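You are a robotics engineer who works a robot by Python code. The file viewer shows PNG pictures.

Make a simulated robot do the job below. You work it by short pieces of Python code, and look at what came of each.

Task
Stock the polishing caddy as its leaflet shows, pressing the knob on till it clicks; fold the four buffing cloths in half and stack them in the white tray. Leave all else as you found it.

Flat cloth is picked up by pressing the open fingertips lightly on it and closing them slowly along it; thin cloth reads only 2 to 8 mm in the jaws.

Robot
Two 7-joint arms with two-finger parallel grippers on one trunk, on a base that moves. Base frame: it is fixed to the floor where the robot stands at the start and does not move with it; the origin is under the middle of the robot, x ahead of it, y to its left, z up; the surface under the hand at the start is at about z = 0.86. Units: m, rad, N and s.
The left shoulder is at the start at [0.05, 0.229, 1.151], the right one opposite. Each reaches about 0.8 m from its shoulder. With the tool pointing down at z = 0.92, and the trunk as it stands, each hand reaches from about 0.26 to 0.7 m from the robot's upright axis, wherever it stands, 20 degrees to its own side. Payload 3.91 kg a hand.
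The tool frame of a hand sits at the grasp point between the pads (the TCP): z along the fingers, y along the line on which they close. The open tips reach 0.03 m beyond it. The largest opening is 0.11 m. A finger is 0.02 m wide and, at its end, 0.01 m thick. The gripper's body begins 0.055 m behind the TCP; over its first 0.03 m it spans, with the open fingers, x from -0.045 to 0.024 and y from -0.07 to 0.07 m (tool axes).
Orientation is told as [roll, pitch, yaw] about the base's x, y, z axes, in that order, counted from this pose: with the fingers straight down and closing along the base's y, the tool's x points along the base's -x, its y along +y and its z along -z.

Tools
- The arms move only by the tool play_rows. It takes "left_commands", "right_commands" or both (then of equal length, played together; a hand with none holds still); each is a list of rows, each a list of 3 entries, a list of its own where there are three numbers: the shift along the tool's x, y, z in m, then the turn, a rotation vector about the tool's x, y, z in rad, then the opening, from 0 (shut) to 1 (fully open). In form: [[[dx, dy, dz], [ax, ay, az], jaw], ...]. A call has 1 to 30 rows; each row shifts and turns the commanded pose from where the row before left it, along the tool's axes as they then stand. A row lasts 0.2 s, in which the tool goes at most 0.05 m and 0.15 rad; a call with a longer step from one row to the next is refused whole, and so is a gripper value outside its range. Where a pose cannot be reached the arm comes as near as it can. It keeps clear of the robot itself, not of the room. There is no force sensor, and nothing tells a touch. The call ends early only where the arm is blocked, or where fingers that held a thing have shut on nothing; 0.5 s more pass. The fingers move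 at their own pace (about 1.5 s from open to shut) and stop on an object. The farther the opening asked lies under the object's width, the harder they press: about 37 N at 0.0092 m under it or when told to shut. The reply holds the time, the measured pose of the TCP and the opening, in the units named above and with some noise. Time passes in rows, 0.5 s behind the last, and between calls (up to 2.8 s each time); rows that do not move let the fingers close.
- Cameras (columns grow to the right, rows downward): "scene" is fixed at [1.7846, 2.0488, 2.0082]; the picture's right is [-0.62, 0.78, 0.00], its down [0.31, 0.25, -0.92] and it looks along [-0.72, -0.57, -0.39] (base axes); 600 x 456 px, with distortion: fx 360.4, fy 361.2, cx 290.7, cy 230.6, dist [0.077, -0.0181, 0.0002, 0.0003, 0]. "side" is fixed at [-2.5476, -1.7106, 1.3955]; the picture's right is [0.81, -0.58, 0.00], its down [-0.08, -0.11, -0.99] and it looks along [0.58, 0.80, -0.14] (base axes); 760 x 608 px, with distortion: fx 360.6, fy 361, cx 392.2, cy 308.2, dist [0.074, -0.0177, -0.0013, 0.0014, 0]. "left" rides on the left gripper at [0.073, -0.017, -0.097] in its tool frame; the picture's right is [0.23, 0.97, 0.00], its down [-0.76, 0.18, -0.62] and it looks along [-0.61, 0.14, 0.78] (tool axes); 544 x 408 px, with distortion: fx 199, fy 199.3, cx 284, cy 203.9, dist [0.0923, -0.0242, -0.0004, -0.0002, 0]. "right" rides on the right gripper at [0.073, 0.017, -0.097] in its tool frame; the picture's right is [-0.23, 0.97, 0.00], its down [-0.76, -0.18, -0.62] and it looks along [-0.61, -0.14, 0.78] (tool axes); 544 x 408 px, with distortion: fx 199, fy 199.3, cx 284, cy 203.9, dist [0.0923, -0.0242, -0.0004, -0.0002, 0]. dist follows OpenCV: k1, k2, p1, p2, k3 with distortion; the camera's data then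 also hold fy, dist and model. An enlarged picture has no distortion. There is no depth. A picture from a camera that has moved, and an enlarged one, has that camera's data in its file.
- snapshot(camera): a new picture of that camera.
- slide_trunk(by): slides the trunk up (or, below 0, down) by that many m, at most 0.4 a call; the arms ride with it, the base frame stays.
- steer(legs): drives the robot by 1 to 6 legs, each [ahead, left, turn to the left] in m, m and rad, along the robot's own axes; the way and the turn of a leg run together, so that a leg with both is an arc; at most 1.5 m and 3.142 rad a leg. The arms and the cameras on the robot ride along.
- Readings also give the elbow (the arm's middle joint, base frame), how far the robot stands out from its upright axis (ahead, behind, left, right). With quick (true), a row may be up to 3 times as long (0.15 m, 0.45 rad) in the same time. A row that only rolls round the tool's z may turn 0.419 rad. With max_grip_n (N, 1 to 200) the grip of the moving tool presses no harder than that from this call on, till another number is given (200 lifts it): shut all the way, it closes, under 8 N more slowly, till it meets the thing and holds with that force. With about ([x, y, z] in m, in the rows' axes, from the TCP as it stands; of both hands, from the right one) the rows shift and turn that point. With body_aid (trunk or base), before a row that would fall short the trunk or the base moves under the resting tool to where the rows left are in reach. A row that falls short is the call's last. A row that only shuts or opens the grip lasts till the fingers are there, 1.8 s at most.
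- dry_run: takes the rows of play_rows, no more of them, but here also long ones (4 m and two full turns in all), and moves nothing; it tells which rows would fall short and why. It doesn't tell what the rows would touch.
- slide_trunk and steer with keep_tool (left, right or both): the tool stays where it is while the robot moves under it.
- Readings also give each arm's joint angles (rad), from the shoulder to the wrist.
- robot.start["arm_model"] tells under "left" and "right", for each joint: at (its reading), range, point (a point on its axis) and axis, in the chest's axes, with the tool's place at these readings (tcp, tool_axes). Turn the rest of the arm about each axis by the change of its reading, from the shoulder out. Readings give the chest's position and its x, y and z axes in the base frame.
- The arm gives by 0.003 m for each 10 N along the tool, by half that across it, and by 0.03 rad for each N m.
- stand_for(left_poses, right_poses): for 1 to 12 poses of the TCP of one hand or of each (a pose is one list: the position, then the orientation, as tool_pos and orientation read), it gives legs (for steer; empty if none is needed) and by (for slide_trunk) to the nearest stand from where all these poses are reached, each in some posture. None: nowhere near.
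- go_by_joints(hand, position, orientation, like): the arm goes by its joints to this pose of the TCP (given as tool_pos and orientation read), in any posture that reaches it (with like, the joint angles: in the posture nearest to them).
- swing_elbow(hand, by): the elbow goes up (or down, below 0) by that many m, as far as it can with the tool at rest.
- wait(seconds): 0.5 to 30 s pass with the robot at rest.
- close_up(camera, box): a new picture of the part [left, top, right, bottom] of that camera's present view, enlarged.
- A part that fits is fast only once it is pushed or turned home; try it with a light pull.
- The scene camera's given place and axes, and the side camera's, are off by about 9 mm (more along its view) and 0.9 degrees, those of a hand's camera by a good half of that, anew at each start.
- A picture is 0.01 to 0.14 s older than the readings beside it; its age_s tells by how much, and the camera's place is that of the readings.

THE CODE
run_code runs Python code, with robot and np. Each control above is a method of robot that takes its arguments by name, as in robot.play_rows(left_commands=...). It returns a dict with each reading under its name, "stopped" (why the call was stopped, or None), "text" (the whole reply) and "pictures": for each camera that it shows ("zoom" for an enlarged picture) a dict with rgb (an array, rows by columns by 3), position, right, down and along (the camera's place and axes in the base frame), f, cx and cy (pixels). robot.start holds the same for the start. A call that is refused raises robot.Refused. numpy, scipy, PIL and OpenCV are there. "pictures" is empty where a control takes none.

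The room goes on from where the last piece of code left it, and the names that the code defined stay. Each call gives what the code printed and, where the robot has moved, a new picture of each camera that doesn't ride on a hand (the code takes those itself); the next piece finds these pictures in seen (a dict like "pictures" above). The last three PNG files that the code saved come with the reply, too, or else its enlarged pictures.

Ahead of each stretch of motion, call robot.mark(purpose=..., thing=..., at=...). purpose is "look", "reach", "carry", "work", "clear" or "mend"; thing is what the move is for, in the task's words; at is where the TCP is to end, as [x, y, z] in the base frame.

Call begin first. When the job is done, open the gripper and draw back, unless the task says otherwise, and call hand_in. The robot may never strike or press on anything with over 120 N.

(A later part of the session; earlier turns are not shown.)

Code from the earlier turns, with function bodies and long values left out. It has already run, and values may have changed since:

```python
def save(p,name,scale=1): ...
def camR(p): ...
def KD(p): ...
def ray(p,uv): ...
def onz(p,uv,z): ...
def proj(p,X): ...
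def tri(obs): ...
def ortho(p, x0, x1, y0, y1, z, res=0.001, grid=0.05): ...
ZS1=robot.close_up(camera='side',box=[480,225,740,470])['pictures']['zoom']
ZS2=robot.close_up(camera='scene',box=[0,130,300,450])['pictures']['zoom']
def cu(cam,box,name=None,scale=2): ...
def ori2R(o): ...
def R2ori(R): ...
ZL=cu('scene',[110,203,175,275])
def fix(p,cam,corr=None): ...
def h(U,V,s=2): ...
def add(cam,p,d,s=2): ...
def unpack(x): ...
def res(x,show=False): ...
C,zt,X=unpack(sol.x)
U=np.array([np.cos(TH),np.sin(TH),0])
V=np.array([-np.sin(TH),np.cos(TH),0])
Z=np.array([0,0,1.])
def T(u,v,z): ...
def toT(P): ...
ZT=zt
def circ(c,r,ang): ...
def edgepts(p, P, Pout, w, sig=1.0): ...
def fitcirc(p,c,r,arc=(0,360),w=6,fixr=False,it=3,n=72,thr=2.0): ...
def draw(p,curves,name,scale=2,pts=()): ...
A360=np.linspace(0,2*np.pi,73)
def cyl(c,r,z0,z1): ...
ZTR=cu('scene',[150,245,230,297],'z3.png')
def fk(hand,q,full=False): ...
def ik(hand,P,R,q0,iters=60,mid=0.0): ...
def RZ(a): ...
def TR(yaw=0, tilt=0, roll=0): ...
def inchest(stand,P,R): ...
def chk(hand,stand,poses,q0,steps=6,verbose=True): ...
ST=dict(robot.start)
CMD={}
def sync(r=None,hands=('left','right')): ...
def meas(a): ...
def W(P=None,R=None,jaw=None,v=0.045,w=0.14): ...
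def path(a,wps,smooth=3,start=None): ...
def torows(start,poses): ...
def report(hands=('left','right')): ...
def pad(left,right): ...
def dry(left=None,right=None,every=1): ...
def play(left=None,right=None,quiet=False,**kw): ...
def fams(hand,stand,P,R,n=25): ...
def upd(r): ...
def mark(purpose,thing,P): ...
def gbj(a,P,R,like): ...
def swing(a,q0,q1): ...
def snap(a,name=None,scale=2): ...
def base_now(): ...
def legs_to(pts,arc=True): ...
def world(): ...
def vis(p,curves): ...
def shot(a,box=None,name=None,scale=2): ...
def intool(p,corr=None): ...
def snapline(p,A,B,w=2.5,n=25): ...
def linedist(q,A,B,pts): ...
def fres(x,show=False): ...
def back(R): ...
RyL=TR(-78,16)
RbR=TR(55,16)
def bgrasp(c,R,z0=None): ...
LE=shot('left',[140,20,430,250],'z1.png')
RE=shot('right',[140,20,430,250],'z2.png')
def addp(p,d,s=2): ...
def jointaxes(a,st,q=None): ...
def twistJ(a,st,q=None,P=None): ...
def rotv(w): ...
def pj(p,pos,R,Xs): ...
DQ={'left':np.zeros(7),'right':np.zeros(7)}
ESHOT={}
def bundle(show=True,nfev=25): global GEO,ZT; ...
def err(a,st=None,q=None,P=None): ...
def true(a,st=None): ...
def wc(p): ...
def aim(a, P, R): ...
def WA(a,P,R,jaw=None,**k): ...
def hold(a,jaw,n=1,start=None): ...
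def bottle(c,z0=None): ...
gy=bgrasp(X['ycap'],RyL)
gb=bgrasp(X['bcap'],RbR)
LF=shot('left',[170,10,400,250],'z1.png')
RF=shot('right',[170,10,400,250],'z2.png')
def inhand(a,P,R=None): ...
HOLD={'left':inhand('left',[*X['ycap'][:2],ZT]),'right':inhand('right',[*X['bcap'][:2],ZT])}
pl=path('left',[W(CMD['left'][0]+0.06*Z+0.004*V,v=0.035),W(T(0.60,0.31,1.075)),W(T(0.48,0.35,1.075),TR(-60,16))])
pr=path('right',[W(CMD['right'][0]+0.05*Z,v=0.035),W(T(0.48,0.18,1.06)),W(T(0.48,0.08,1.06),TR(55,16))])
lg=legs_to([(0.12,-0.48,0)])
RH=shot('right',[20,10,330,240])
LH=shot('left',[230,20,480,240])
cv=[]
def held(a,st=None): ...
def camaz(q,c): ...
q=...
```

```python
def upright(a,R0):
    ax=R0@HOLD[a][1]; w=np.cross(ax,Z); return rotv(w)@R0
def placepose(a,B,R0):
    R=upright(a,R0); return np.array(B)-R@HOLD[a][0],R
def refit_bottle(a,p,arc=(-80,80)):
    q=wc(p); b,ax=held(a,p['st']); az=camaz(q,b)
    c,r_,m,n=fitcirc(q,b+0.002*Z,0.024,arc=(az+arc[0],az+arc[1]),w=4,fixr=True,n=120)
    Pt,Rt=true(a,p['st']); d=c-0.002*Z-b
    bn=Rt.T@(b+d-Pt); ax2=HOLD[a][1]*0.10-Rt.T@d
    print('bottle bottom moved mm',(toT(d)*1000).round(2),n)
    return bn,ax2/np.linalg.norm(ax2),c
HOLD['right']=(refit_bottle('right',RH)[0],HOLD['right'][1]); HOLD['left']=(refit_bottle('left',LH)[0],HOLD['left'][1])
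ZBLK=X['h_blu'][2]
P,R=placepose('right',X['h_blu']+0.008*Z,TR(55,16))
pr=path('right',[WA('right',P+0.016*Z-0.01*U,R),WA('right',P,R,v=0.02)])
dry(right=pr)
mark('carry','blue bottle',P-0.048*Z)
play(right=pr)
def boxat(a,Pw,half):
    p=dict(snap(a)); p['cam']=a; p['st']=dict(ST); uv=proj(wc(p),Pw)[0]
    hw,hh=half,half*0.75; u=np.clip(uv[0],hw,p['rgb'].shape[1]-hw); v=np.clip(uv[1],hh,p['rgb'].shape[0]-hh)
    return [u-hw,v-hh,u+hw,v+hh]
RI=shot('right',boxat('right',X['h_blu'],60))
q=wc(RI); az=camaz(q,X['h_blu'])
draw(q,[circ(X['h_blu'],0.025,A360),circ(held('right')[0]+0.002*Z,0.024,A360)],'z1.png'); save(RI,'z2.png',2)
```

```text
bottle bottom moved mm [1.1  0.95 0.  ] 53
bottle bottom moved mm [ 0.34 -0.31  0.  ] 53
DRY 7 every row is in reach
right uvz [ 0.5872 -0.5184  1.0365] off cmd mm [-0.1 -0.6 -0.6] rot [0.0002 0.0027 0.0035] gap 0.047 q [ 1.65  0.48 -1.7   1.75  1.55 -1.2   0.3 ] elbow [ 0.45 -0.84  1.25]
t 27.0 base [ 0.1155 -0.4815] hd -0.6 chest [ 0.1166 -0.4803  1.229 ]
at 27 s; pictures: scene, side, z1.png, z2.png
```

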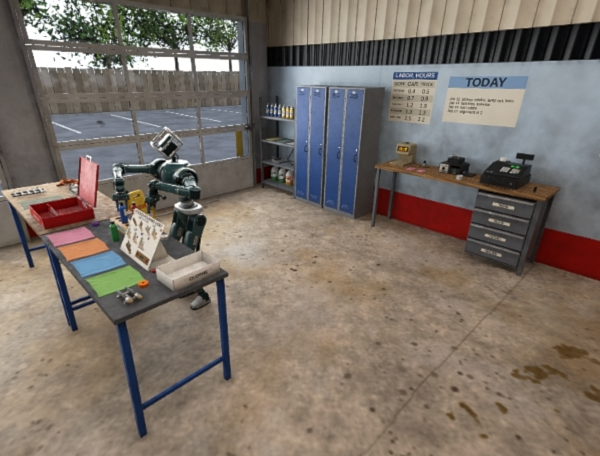

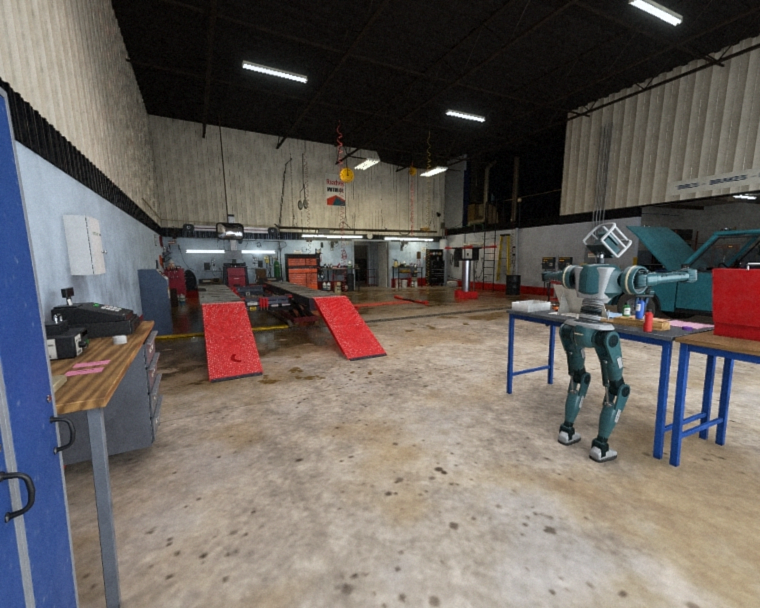

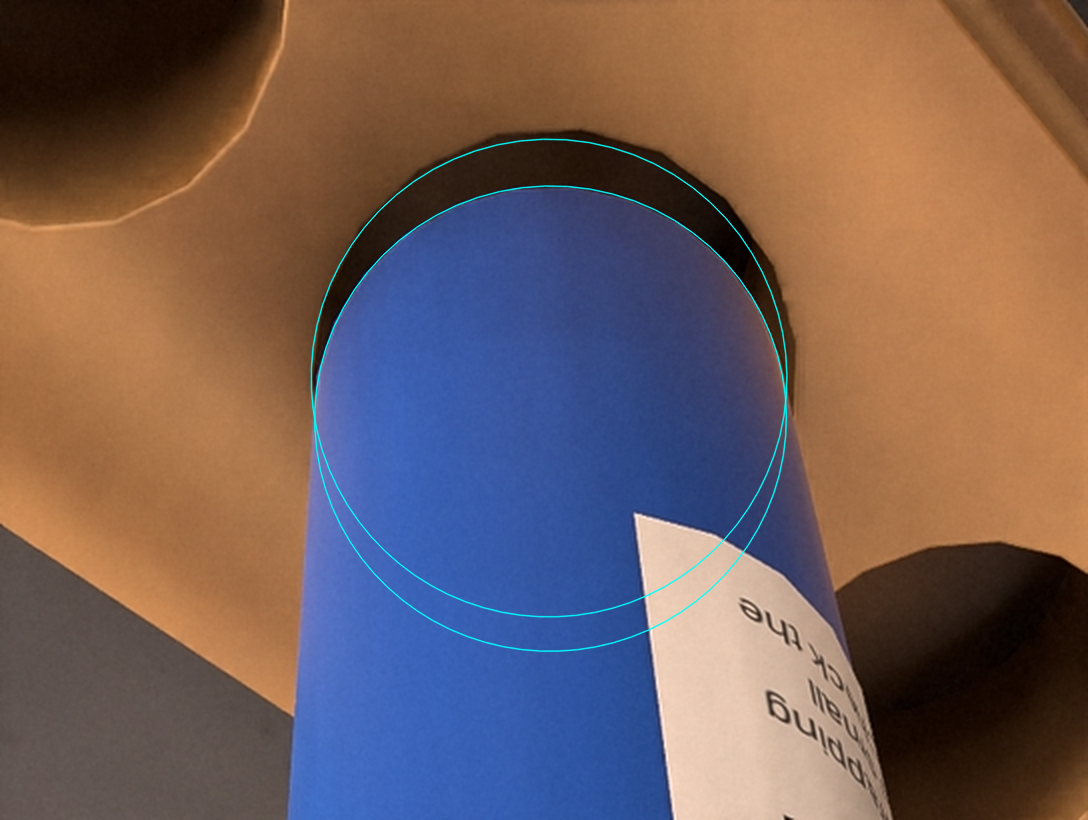

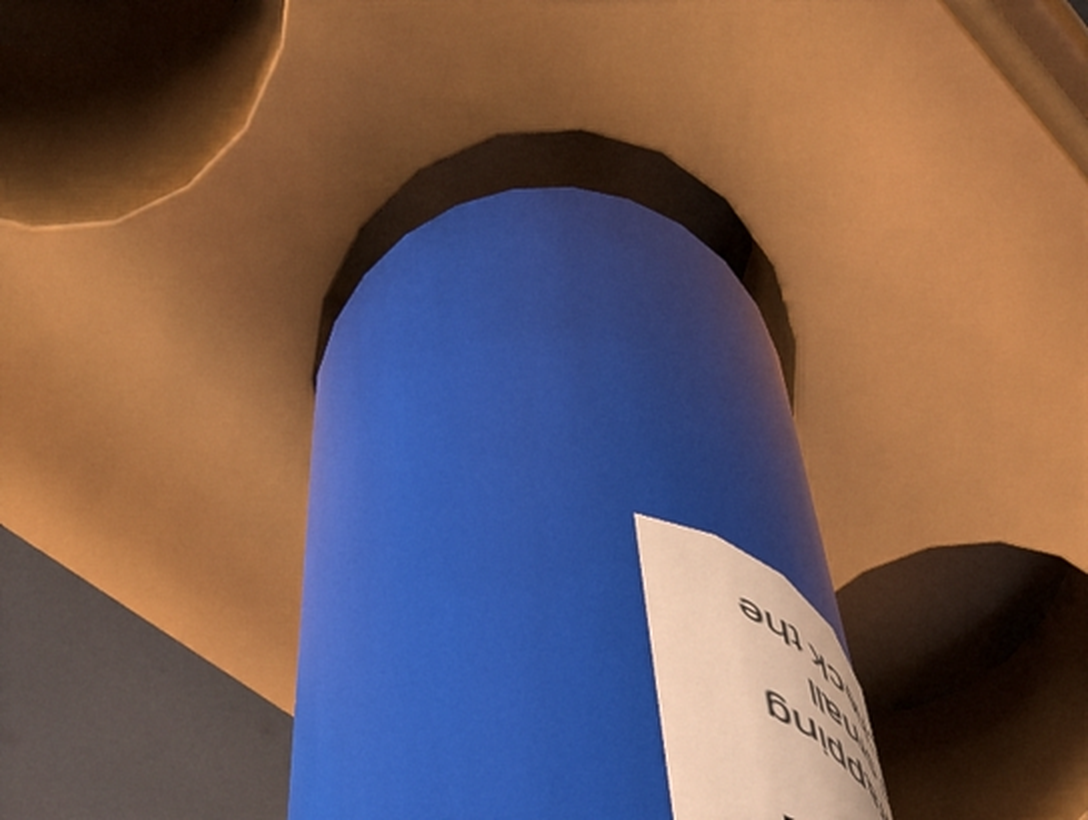

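```python
def align_bottle(a,p,hole,arc=(-75,75)):
    q=wc(p); az=camaz(q,X[hole])
    ch,r_,m,n=fitcirc(q,X[hole],0.025,arc=(az+arc[0],az+arc[1]),w=9,fixr=True,n=120)
    b=held(a,p['st'])[0]
    cb,r2,m2,n2=fitcirc(q,b+0.002*Z,0.024,arc=(az+arc[0],az+arc[1]),w=6,fixr=True,n=120)
    print('hole',toT(ch),n,'vs model',toT(ch-X[hole])*1000,'bottle',toT(cb),n2,'vs model',toT(cb-b)*1000,'d mm',toT(ch-cb)*1000)
    return ch,cb,[circ(ch,0.025,A360),circ(cb,0.024,A360)]
ch,cb,cv=align_bottle('right',RI,'h_blu'); draw(wc(RI),cv,'z1.png')
RJ=shot('right',[60,30,300,210])
im=dict(wc(RH)); im['rgb']=(255*(np.asarray(RH['rgb'])/255.)**0.5).astype(np.uint8)
draw(im,[circ([*X[k][:2],z],0.025,A360) for k,z in (('h_red',0.875),('h_yel',0.880),('h_blu',0.875))],'z2.png')
print(X['pl_ln'],X['sp_base'])
```

```text
hole [ 0.5911 -0.5133  0.9149] 50 vs model [-1.0077 -0.1177  0.    ] bottle [ 0.5918 -0.5138  0.9243] 50 vs model [0.0818 0.0269 2.    ] d mm [-0.7199  0.5091 -9.4262]
[ 0.5022 -0.2936  0.8746] [ 0.5479 -0.3701  0.875 ]
at 27 s; pictures: z1.png, z2.png
```

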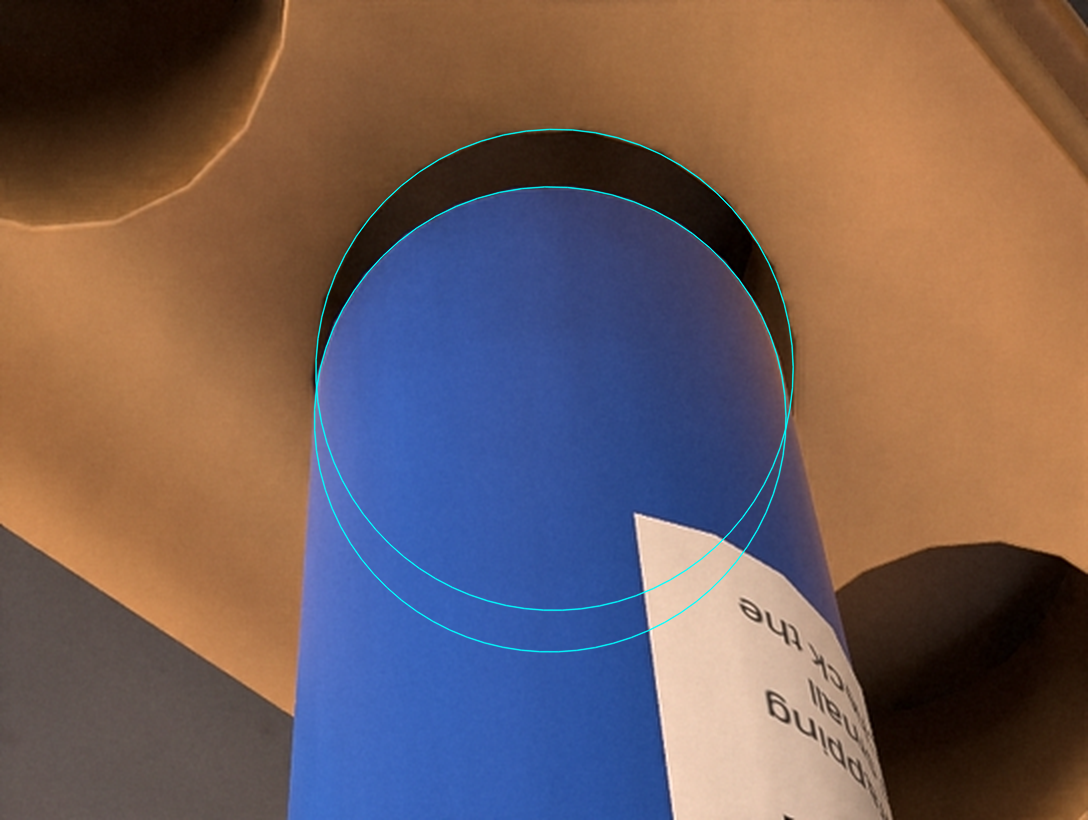

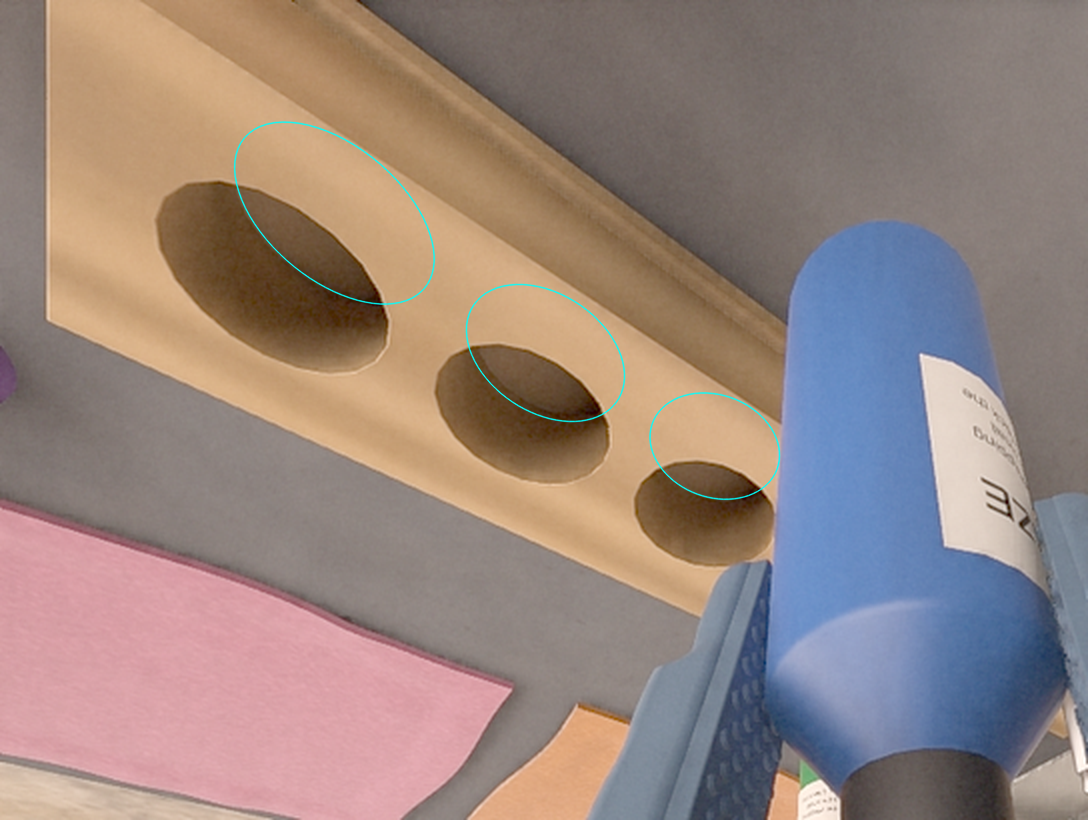

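```python
def lower_in(a,d,depth,first,tol=0.002,v1=0.006,v2=0.016):
    P0,R0_,j=CMD[a]; d=np.array([d[0],d[1],0.])+0.5*(meas(a)[0]-P0)*[1,1,0]
    play(**{a:path(a,[W(P0+d-0.003*Z,v=v1),W(P0+d-first*Z,v=v1)],smooth=1)})
    lag=(meas(a)[0]-CMD[a][0])[2]
    if lag>tol: print('held up by',lag); return False
    play(**{a:path(a,[W(P0+d-depth*Z,v=v2)],smooth=2)}); return True
dep=held('right')[0][2]-0.8752+(CMD['right'][0]-meas('right')[0])[2]
ok=lower_in('right',ch-cb,dep,0.017)
print(ok,toT(held('right')[0]))
RK=shot('right',[130,0,430,225]); q=wc(RK)
draw(q,[circ(X[k],0.025,A360) for k in ('h_yel','h_blu','h_grn')]+[circ(held('right')[0]+0.118*Z,0.024,A360)],'z1.png')
```

```text
right uvz [ 0.5865 -0.5178  1.0195] off cmd mm [-0.  -0.2 -0.6] rot [0.0002 0.0027 0.0005] gap 0.047 q [ 1.62  0.48 -1.71  1.75  1.52 -1.18  0.31] elbow [ 0.45 -0.84  1.24]
t 28.1 base [ 0.1155 -0.4815] hd -0.6 chest [ 0.1166 -0.4803  1.229 ]
right uvz [ 0.5869 -0.5176  0.9896] off cmd mm [ 0.4 -0.1  0.2] rot [-0.0003  0.0019  0.0003] gap 0.047 q [ 1.56  0.47 -1.74  1.73  1.46 -1.14  0.32] elbow [ 0.45 -0.84  1.22]
t 29.3 base [ 0.1155 -0.4815] hd -0.6 chest [ 0.1166 -0.4802  1.229 ]
True [ 0.5917 -0.5132  0.8754]
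at 29 s; pictures: scene, side, z1.png
```

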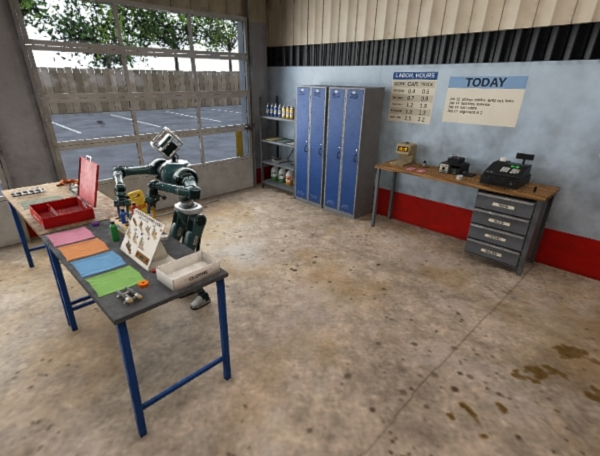

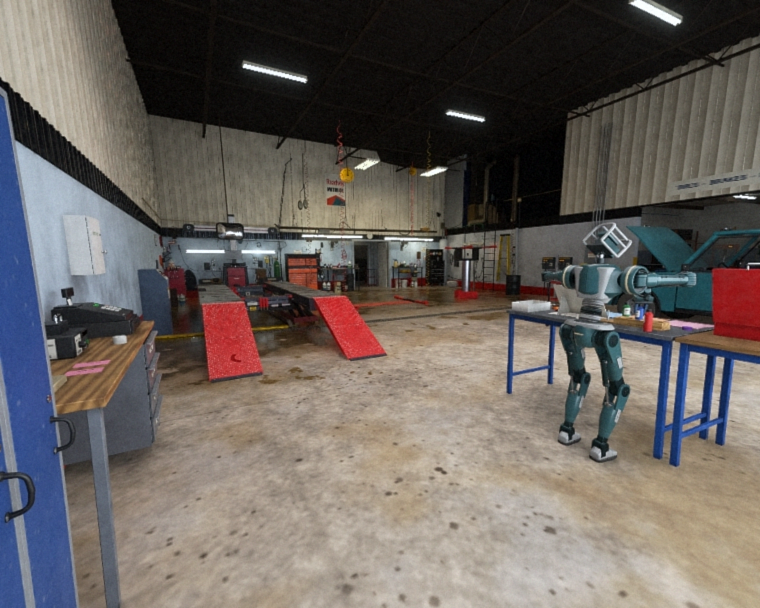

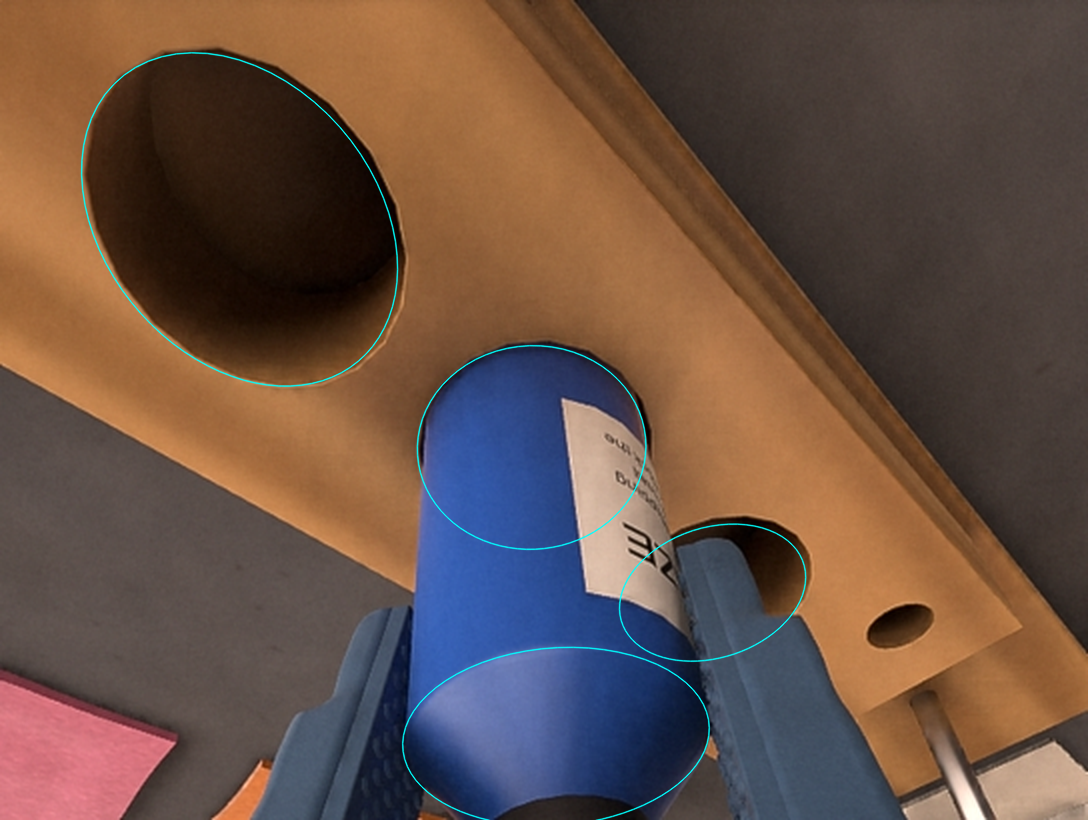

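```python
q=wc(RK)
for k,arc,r0 in (('h_yel',(0,360),0.025),('h_b1',(0,360),0.009)):
    c,r_,m,n=fitcirc(q,X[k],r0,w=9,arc=arc); print(k,toT(c),r_,toT(c-X[k])*1000)
    if k=='h_b1': hb1=c
RrR=TR(55,16); gr=bgrasp(X['rcap'],RrR)
P0,R0_,_=CMD['right']
mark('clear','blue bottle',P0+0.07*Z+0.04*back(R0_))
play(right=hold('right',0.62,1)+path('right',[W(P0+0.025*Z+0.02*back(R0_),jaw=0.62,v=0.03),W(P0+0.07*Z+0.05*back(R0_),jaw=0.72)],smooth=2),quiet=True)
pr=path('right',[WA('right',gr+0.02*back(RrR)+0.08*Z,RrR,0.72)])
P,R=placepose('left',X['h_yel']+0.008*Z,TR(-50,16))
pl=path('left',[W(T(0.495,-0.50,1.065),R),W(T(0.52,-0.572,1.056)),WA('left',P+0.014*Z-0.012*U,R,v=0.035),WA('left',P,R,v=0.02)])
dry(pl,pr)
mark('carry','yellow bottle',P-0.048*Z)
play(pl,pr)
LI=shot('left',boxat('left',X['h_yel'],60))
ch,cb,cv=align_bottle('left',LI,'h_yel',arc=(-75,75)); draw(wc(LI),cv,'z1.png')
RL=shot('right',[140,20,430,250]); draw(wc(RL),bottle(X['rcap']),'z2.png')
```

```text
h_yel [ 0.5913 -0.5772  0.9148] 0.02512153028109115 [-0.9185  0.4975  0.    ]
h_b1 [ 0.5649 -0.3959  0.9149] 0.009078934132707743 [-0.8567  1.1782  0.    ]
DRY 13 every row is in reach
left uvz [ 0.5858 -0.5778  1.039 ] off cmd mm [-0.6 -0.7 -0.6] rot [ 0.003  -0.0013  0.0032] gap 0.0473 q [ 1.47  0.09 -1.46  1.47  1.33 -1.42  0.51] elbow [ 0.48 -0.25  1.2 ]
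right uvz [ 0.4428 -0.6613  1.0565] off cmd mm [ 0.4 -0.  -0.1] rot [-0.0009  0.0002  0.0024] gap 0.079 q [ 1.75  1.14 -1.7   2.43  1.56 -1.27  0.33] elbow [ 0.31 -0.98  1.25]
t 34.3 base [ 0.1155 -0.4815] hd -0.6 chest [ 0.1163 -0.4804  1.2264]
hole [ 0.5911 -0.5764  0.9148] 50 vs model [-1.1042  1.2274  0.    ] bottle [ 0.5923 -0.578   0.9242] 50 vs model [0.5021 0.0184 2.    ] d mm [-1.2003  1.5485 -9.3633]
at 34 s; pictures: scene, side, z1.png, z2.png
```

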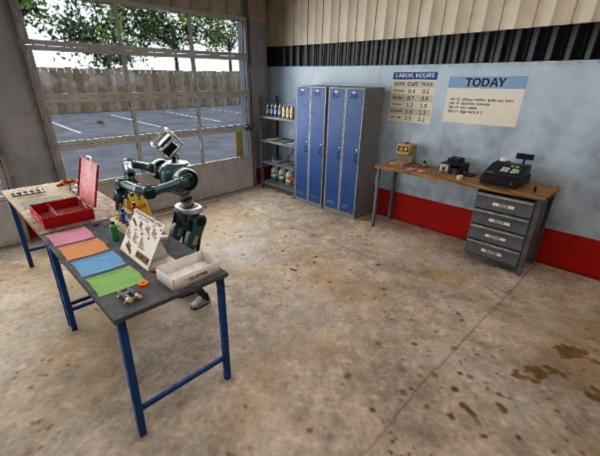

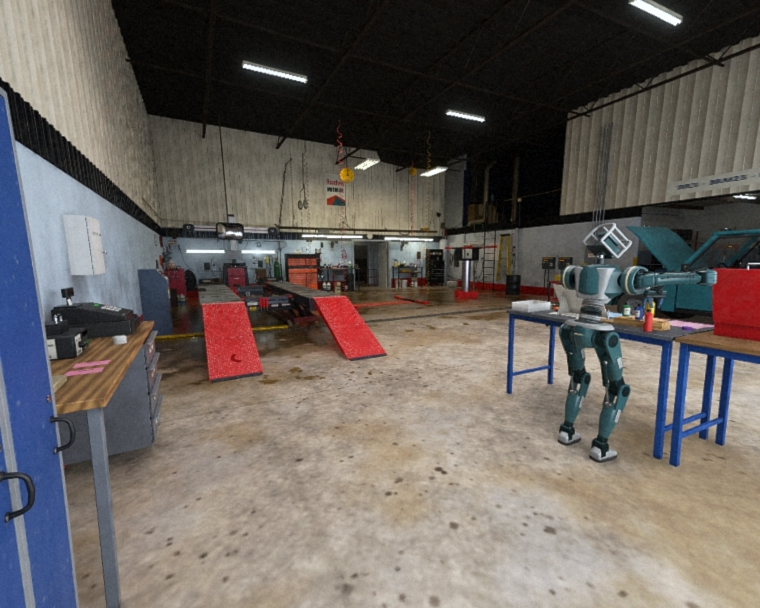

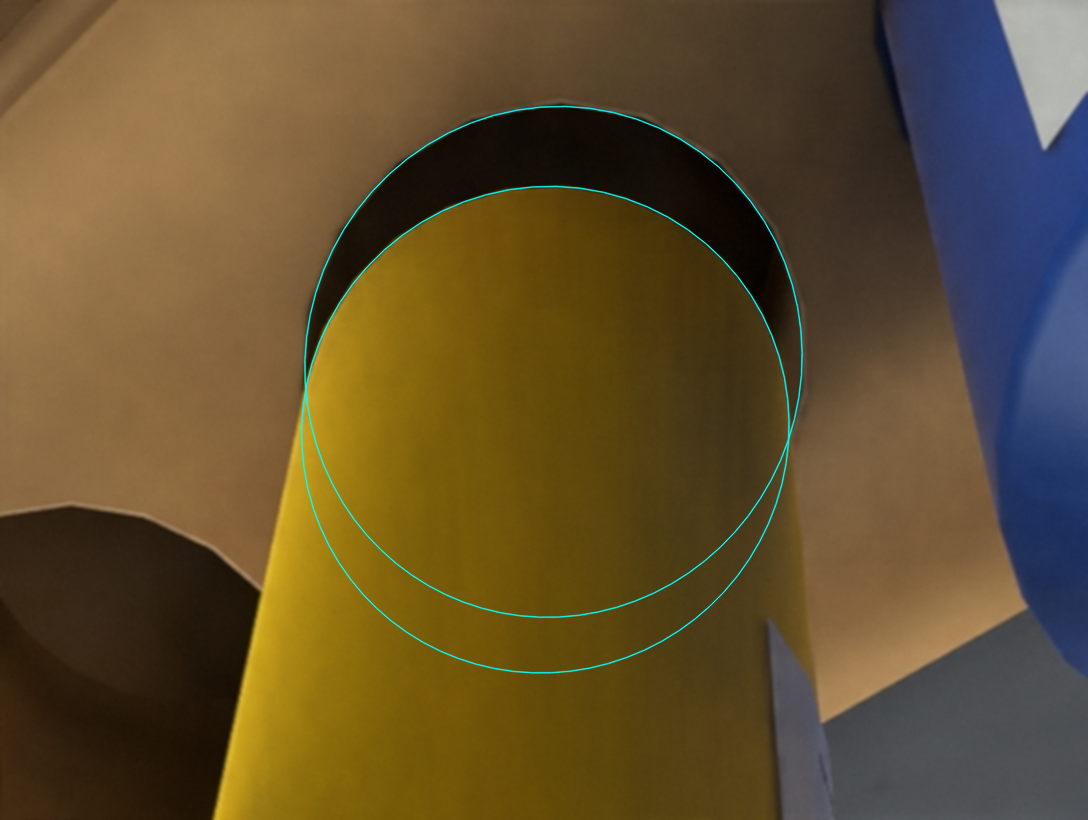

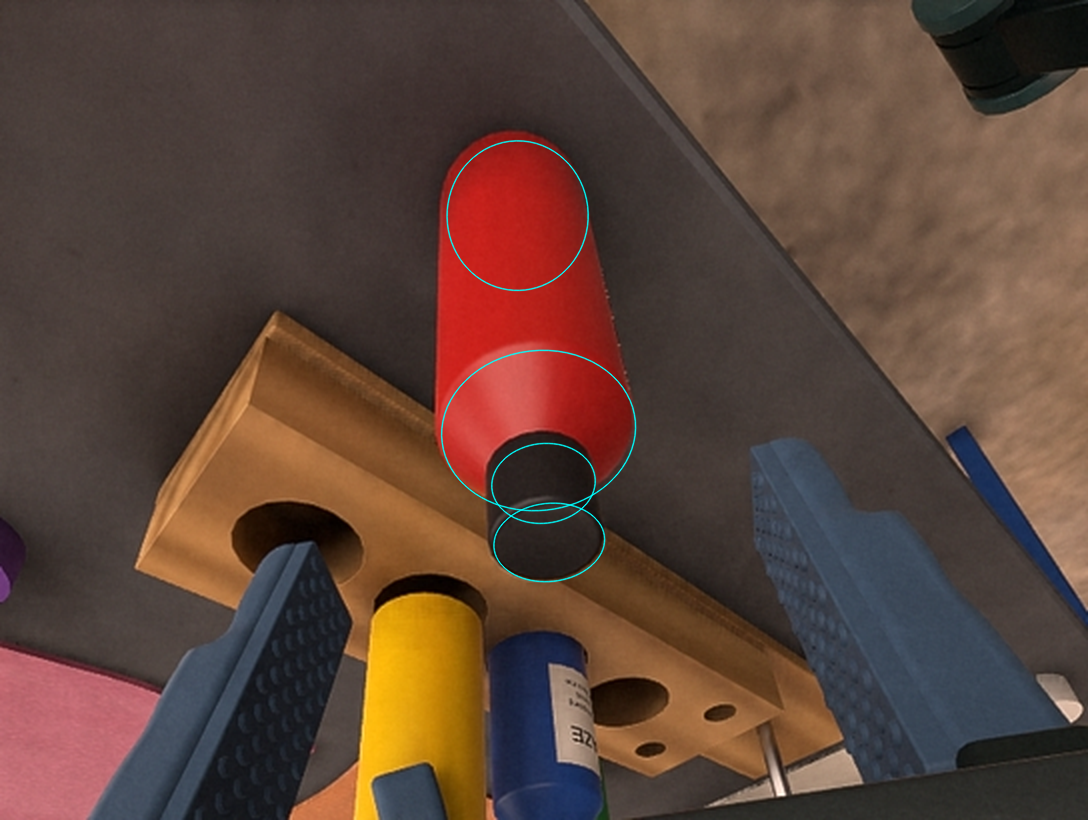

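```python
RM=shot('right',boxat('right',X['h_yel'],42)); q=wc(RM); az=camaz(q,X['h_yel'])
ch2,r_,m,n=fitcirc(q,X['h_yel'],0.025,arc=(az-75,az+75),w=10,fixr=True,n=120)
b=held('left')[0]
cb2,r_,m,n=fitcirc(q,b+0.002*Z,0.024,arc=(az-75,az+75),w=10,fixr=True,n=120)
print(toT(ch2),toT(cb2),toT(ch2-cb2)*1000)
draw(q,[circ(ch2,0.025,A360),circ(cb2,0.024,A360)],'z1.png')
def two_view(q1,ch1,cb1,q2,ch2,cb2):
    # offset hole - part with the height error as a third unknown
    A=[];y=[]
    for q,ch,cb in ((q1,ch1,cb1),(q2,ch2,cb2)):
        s=(cb-q['position']); s=s/-s[2]
        A+=[[1,0,-s[0]],[0,1,-s[1]]]; y+=list((ch-cb)[:2])
    x=np.linalg.lstsq(np.array(A),np.array(y),rcond=None)[0]; return np.array([x[0],x[1],0]),x[2]
d,dz=two_view(wc(LI),ch,cb,q,ch2,cb2); print(toT(d)*1000,dz*1000)
q=wc(RL); c0=np.array([*X['rcap'][:2],ZT+0.002]); az=camaz(q,c0)
cr,r_,m,n=fitcirc(q,c0,0.024,arc=(az-75,az+75),w=8,fixr=True); print(toT(cr),toT(cr-c0)*1000)
```

```text
[ 0.592  -0.5777  0.9148] [ 0.5936 -0.5787  0.9242] [-1.6201  0.9494 -9.3633]
[-0.9716  1.3725  0.    ] 0.5972040589997187
[ 0.4575 -0.6438  0.8634] [-0.5667 -2.8486  0.    ]
at 34 s; pictures: z1.png
```

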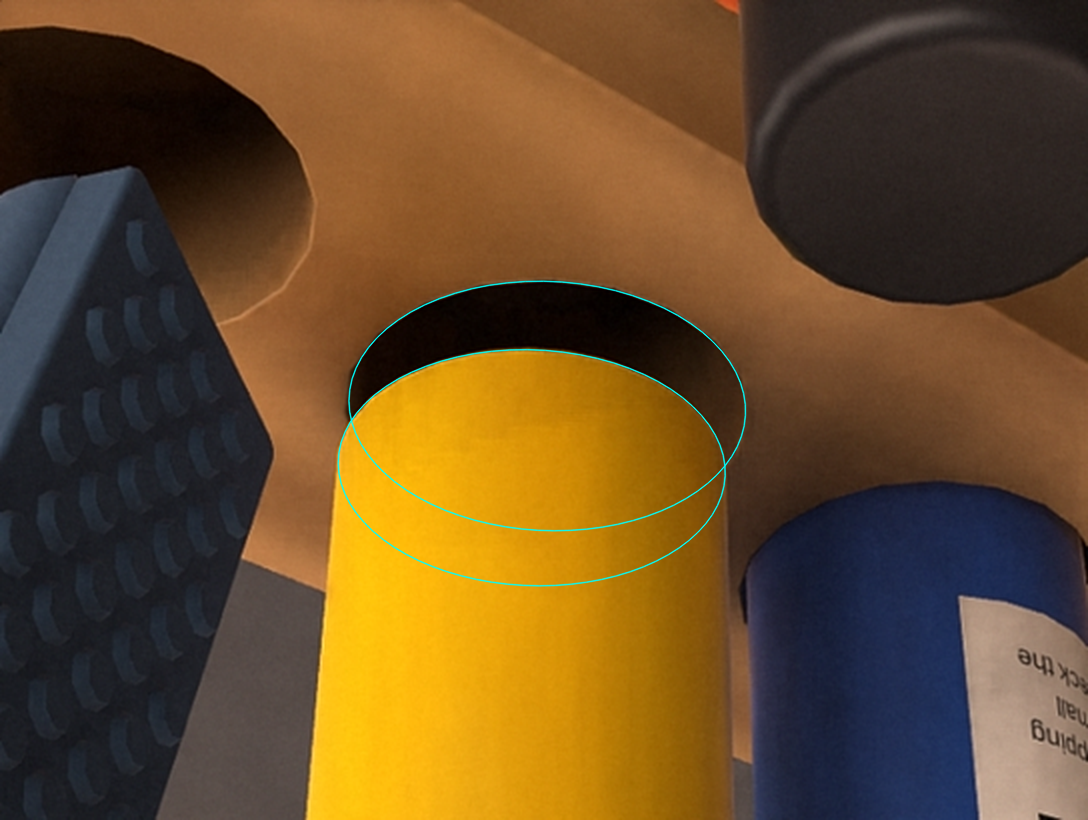

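```python
dep=held('left')[0][2]+0.0006-0.8752+(CMD['left'][0]-meas('left')[0])[2]
mark('carry','yellow bottle',CMD['left'][0]-dep*Z)
ok=lower_in('left',d,dep,0.017); print(ok,toT(held('left')[0]))
X['rcap'][:2]=cr[:2]
from scipy.spatial import cKDTree
def quad(A,B,C,D,s=0.005):
    A,B,C,D=map(np.array,(A,B,C,D)); n=int(max(np.linalg.norm(B-A),np.linalg.norm(C-D))/s)+2; m=int(max(np.linalg.norm(D-A),np.linalg.norm(C-B))/s)+2
    a,b=np.meshgrid(np.linspace(0,1,n),np.linspace(0,1,m)); a=a.reshape(-1,1);b=b.reshape(-1,1)
    return (1-b)*((1-a)*A+a*B)+b*((1-a)*D+a*C)
def boxpts(lo,hi,s=0.005,top=True):
    (a,b,c),(d,e,f)=lo,hi
    F=[((a,b,c),(d,b,c),(d,b,f),(a,b,f)),((a,e,c),(d,e,c),(d,e,f),(a,e,f)),((a,b,c),(a,e,c),(a,e,f),(a,b,f)),((d,b,c),(d,e,c),(d,e,f),(d,b,f)),((a,b,c),(d,b,c),(d,e,c),(a,e,c))]
    if top: F.append(((a,b,f),(d,b,f),(d,e,f),(a,e,f)))
    return np.vstack([quad(*x,s) for x in F])
def fromT(A): A=np.array(A); return A[:,:1]*U+A[:,1:2]*V+A[:,2:]*Z
def revpts(c,z0,prof):
    out=[]
    for (r1,a),(r2,b) in zip(prof[:-1],prof[1:]):
        for s in np.linspace(0,1,int(np.hypot(r2-r1,b-a)/0.004)+2): out.append(circ([c[0],c[1],z0+a+(b-a)*s],r1+(r2-r1)*s,A360[::2]))
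    return np.vstack(out)
BPROF=[(0.024,0),(0.024,0.118),(0.0125,0.134),(0.0125,0.155),(0,0.155)]
ztr=wc(ZTR)
for k,uv in dict(lf=(366,762),ln=(1056,455),rf=(110,573)).items(): print('tray foot',k,toT(onz(ztr,h(*uv),ZT)))
for zz in (0.93,0.936,0.94):
    print(zz,[toT(onz(ztr,h(*uv),zz)).round(3) for uv in ((344,590),(1047,288),(765,139),(79,403))])
zb=wc(ZS2); print('toolbox',[toT(onz(zb,h(*uv),ZT)).round(3) for uv in ((168,288),(304,253))],tri([(zb,h(317,103)),(wc(ZS1),h(1250,227))]))
print('leaflet foot',toT(onz(wc(ZL),h(657,848),ZT)),toT(onz(wc(ZL),h(323,574),ZT)))
```

```text
left uvz [ 0.5845 -0.5759  1.0224] off cmd mm [-0.7  0.1 -0.2] rot [ 0.003  -0.0013  0.0052] gap 0.0473 q [ 1.44  0.1  -1.49  1.48  1.31 -1.38  0.52] elbow [ 0.48 -0.24  1.19]
t 35.5 base [ 0.1155 -0.4815] hd -0.6 chest [ 0.1162 -0.4803  1.2297]
left uvz [ 0.5846 -0.5759  0.9922] off cmd mm [-0.6  0.2  0.8] rot [ 0.0003 -0.0011 -0.0044] gap 0.0473 q [ 1.39  0.1  -1.52  1.46  1.26 -1.34  0.51] elbow [ 0.47 -0.25  1.18]
t 36.8 base [ 0.1155 -0.4815] hd -0.6 chest [ 0.1162 -0.4802  1.2298]
True [ 0.5904 -0.5763  0.8753]
tray foot lf [0.753  0.5561 0.8614]
tray foot ln [0.4364 0.542  0.8614]
tray foot rf [0.7609 0.3623 0.8614]
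0.93 [array([0.748, 0.547, 0.93 ]), array([0.425, 0.528, 0.93 ]), array([0.437, 0.33 , 0.93 ]), array([0.756, 0.346, 0.93 ])]
0.936 [array([0.752, 0.556, 0.936]), array([0.431, 0.538, 0.936]), array([0.443, 0.341, 0.936]), array([0.76 , 0.357, 0.936])]
0.94 [array([0.755, 0.563, 0.94 ]), array([0.435, 0.544, 0.94 ]), array([0.447, 0.348, 0.94 ]), array([0.763, 0.364, 0.94 ])]
toolbox [array([ 1.043, -0.9  ,  0.861]), array([ 0.689, -0.918,  0.861])] (array([ 0.451 , -0.9708,  1.2921]), [1.9882026765200145e-06, 1.9882026760204536e-06])
leaflet foot [0.7585 0.2224 0.8614] [ 0.7603 -0.1967  0.8614]
at 37 s; pictures: scene, side
```

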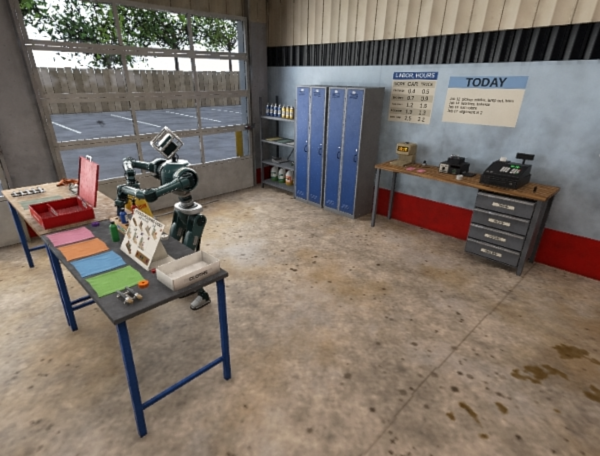

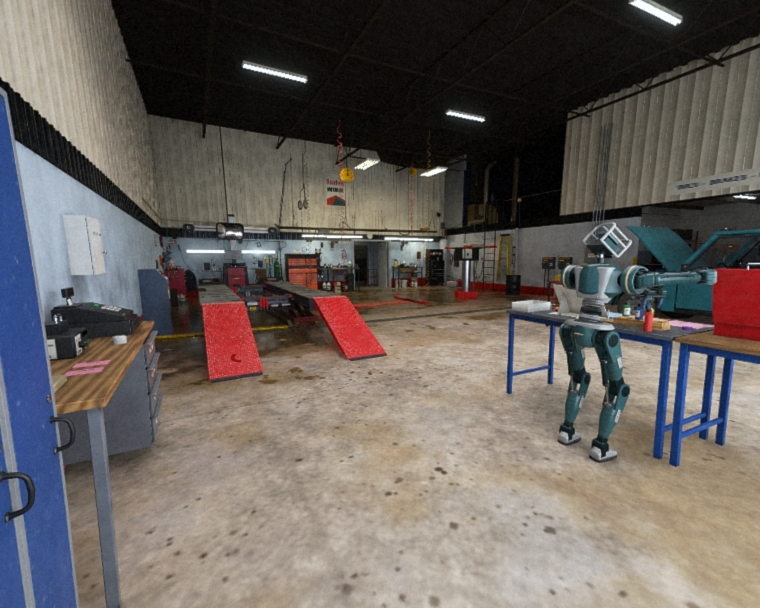

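```python
ZX=shot('scene',[20,140,130,240],'z1.png'); SX=shot('side',[660,250,760,350],'z2.png')
def onv(p,uv,v):
    o,d=ray(p,uv); return o+d*(v-o@V)/(d@V)
for vv in (-0.92,-0.97):
    print(vv,[toT(onv(zb,h(*uv),vv)).round(3) for uv in ((317,103),(306,222),(304,253))],[toT(onv(wc(ZS1),h(*uv),vv)).round(3) for uv in ((1250,227),(1254,482),(1256,543))])
```

```text
-0.92 [array([ 0.569, -0.92 ,  1.288]), array([ 0.665, -0.92 ,  0.952]), array([ 0.688, -0.92 ,  0.861])] [array([ 0.532, -0.92 ,  1.294]), array([ 0.623, -0.92 ,  0.955]), array([ 0.649, -0.92 ,  0.869])]
-0.97 [array([ 0.554, -0.97 ,  1.277]), array([ 0.652, -0.97 ,  0.935]), array([ 0.675, -0.97 ,  0.843])] [array([ 0.404, -0.97 ,  1.298]), array([ 0.491, -0.97 ,  0.975]), array([ 0.516, -0.97 ,  0.893])]
at 37 s; pictures: z1.png, z2.png
```

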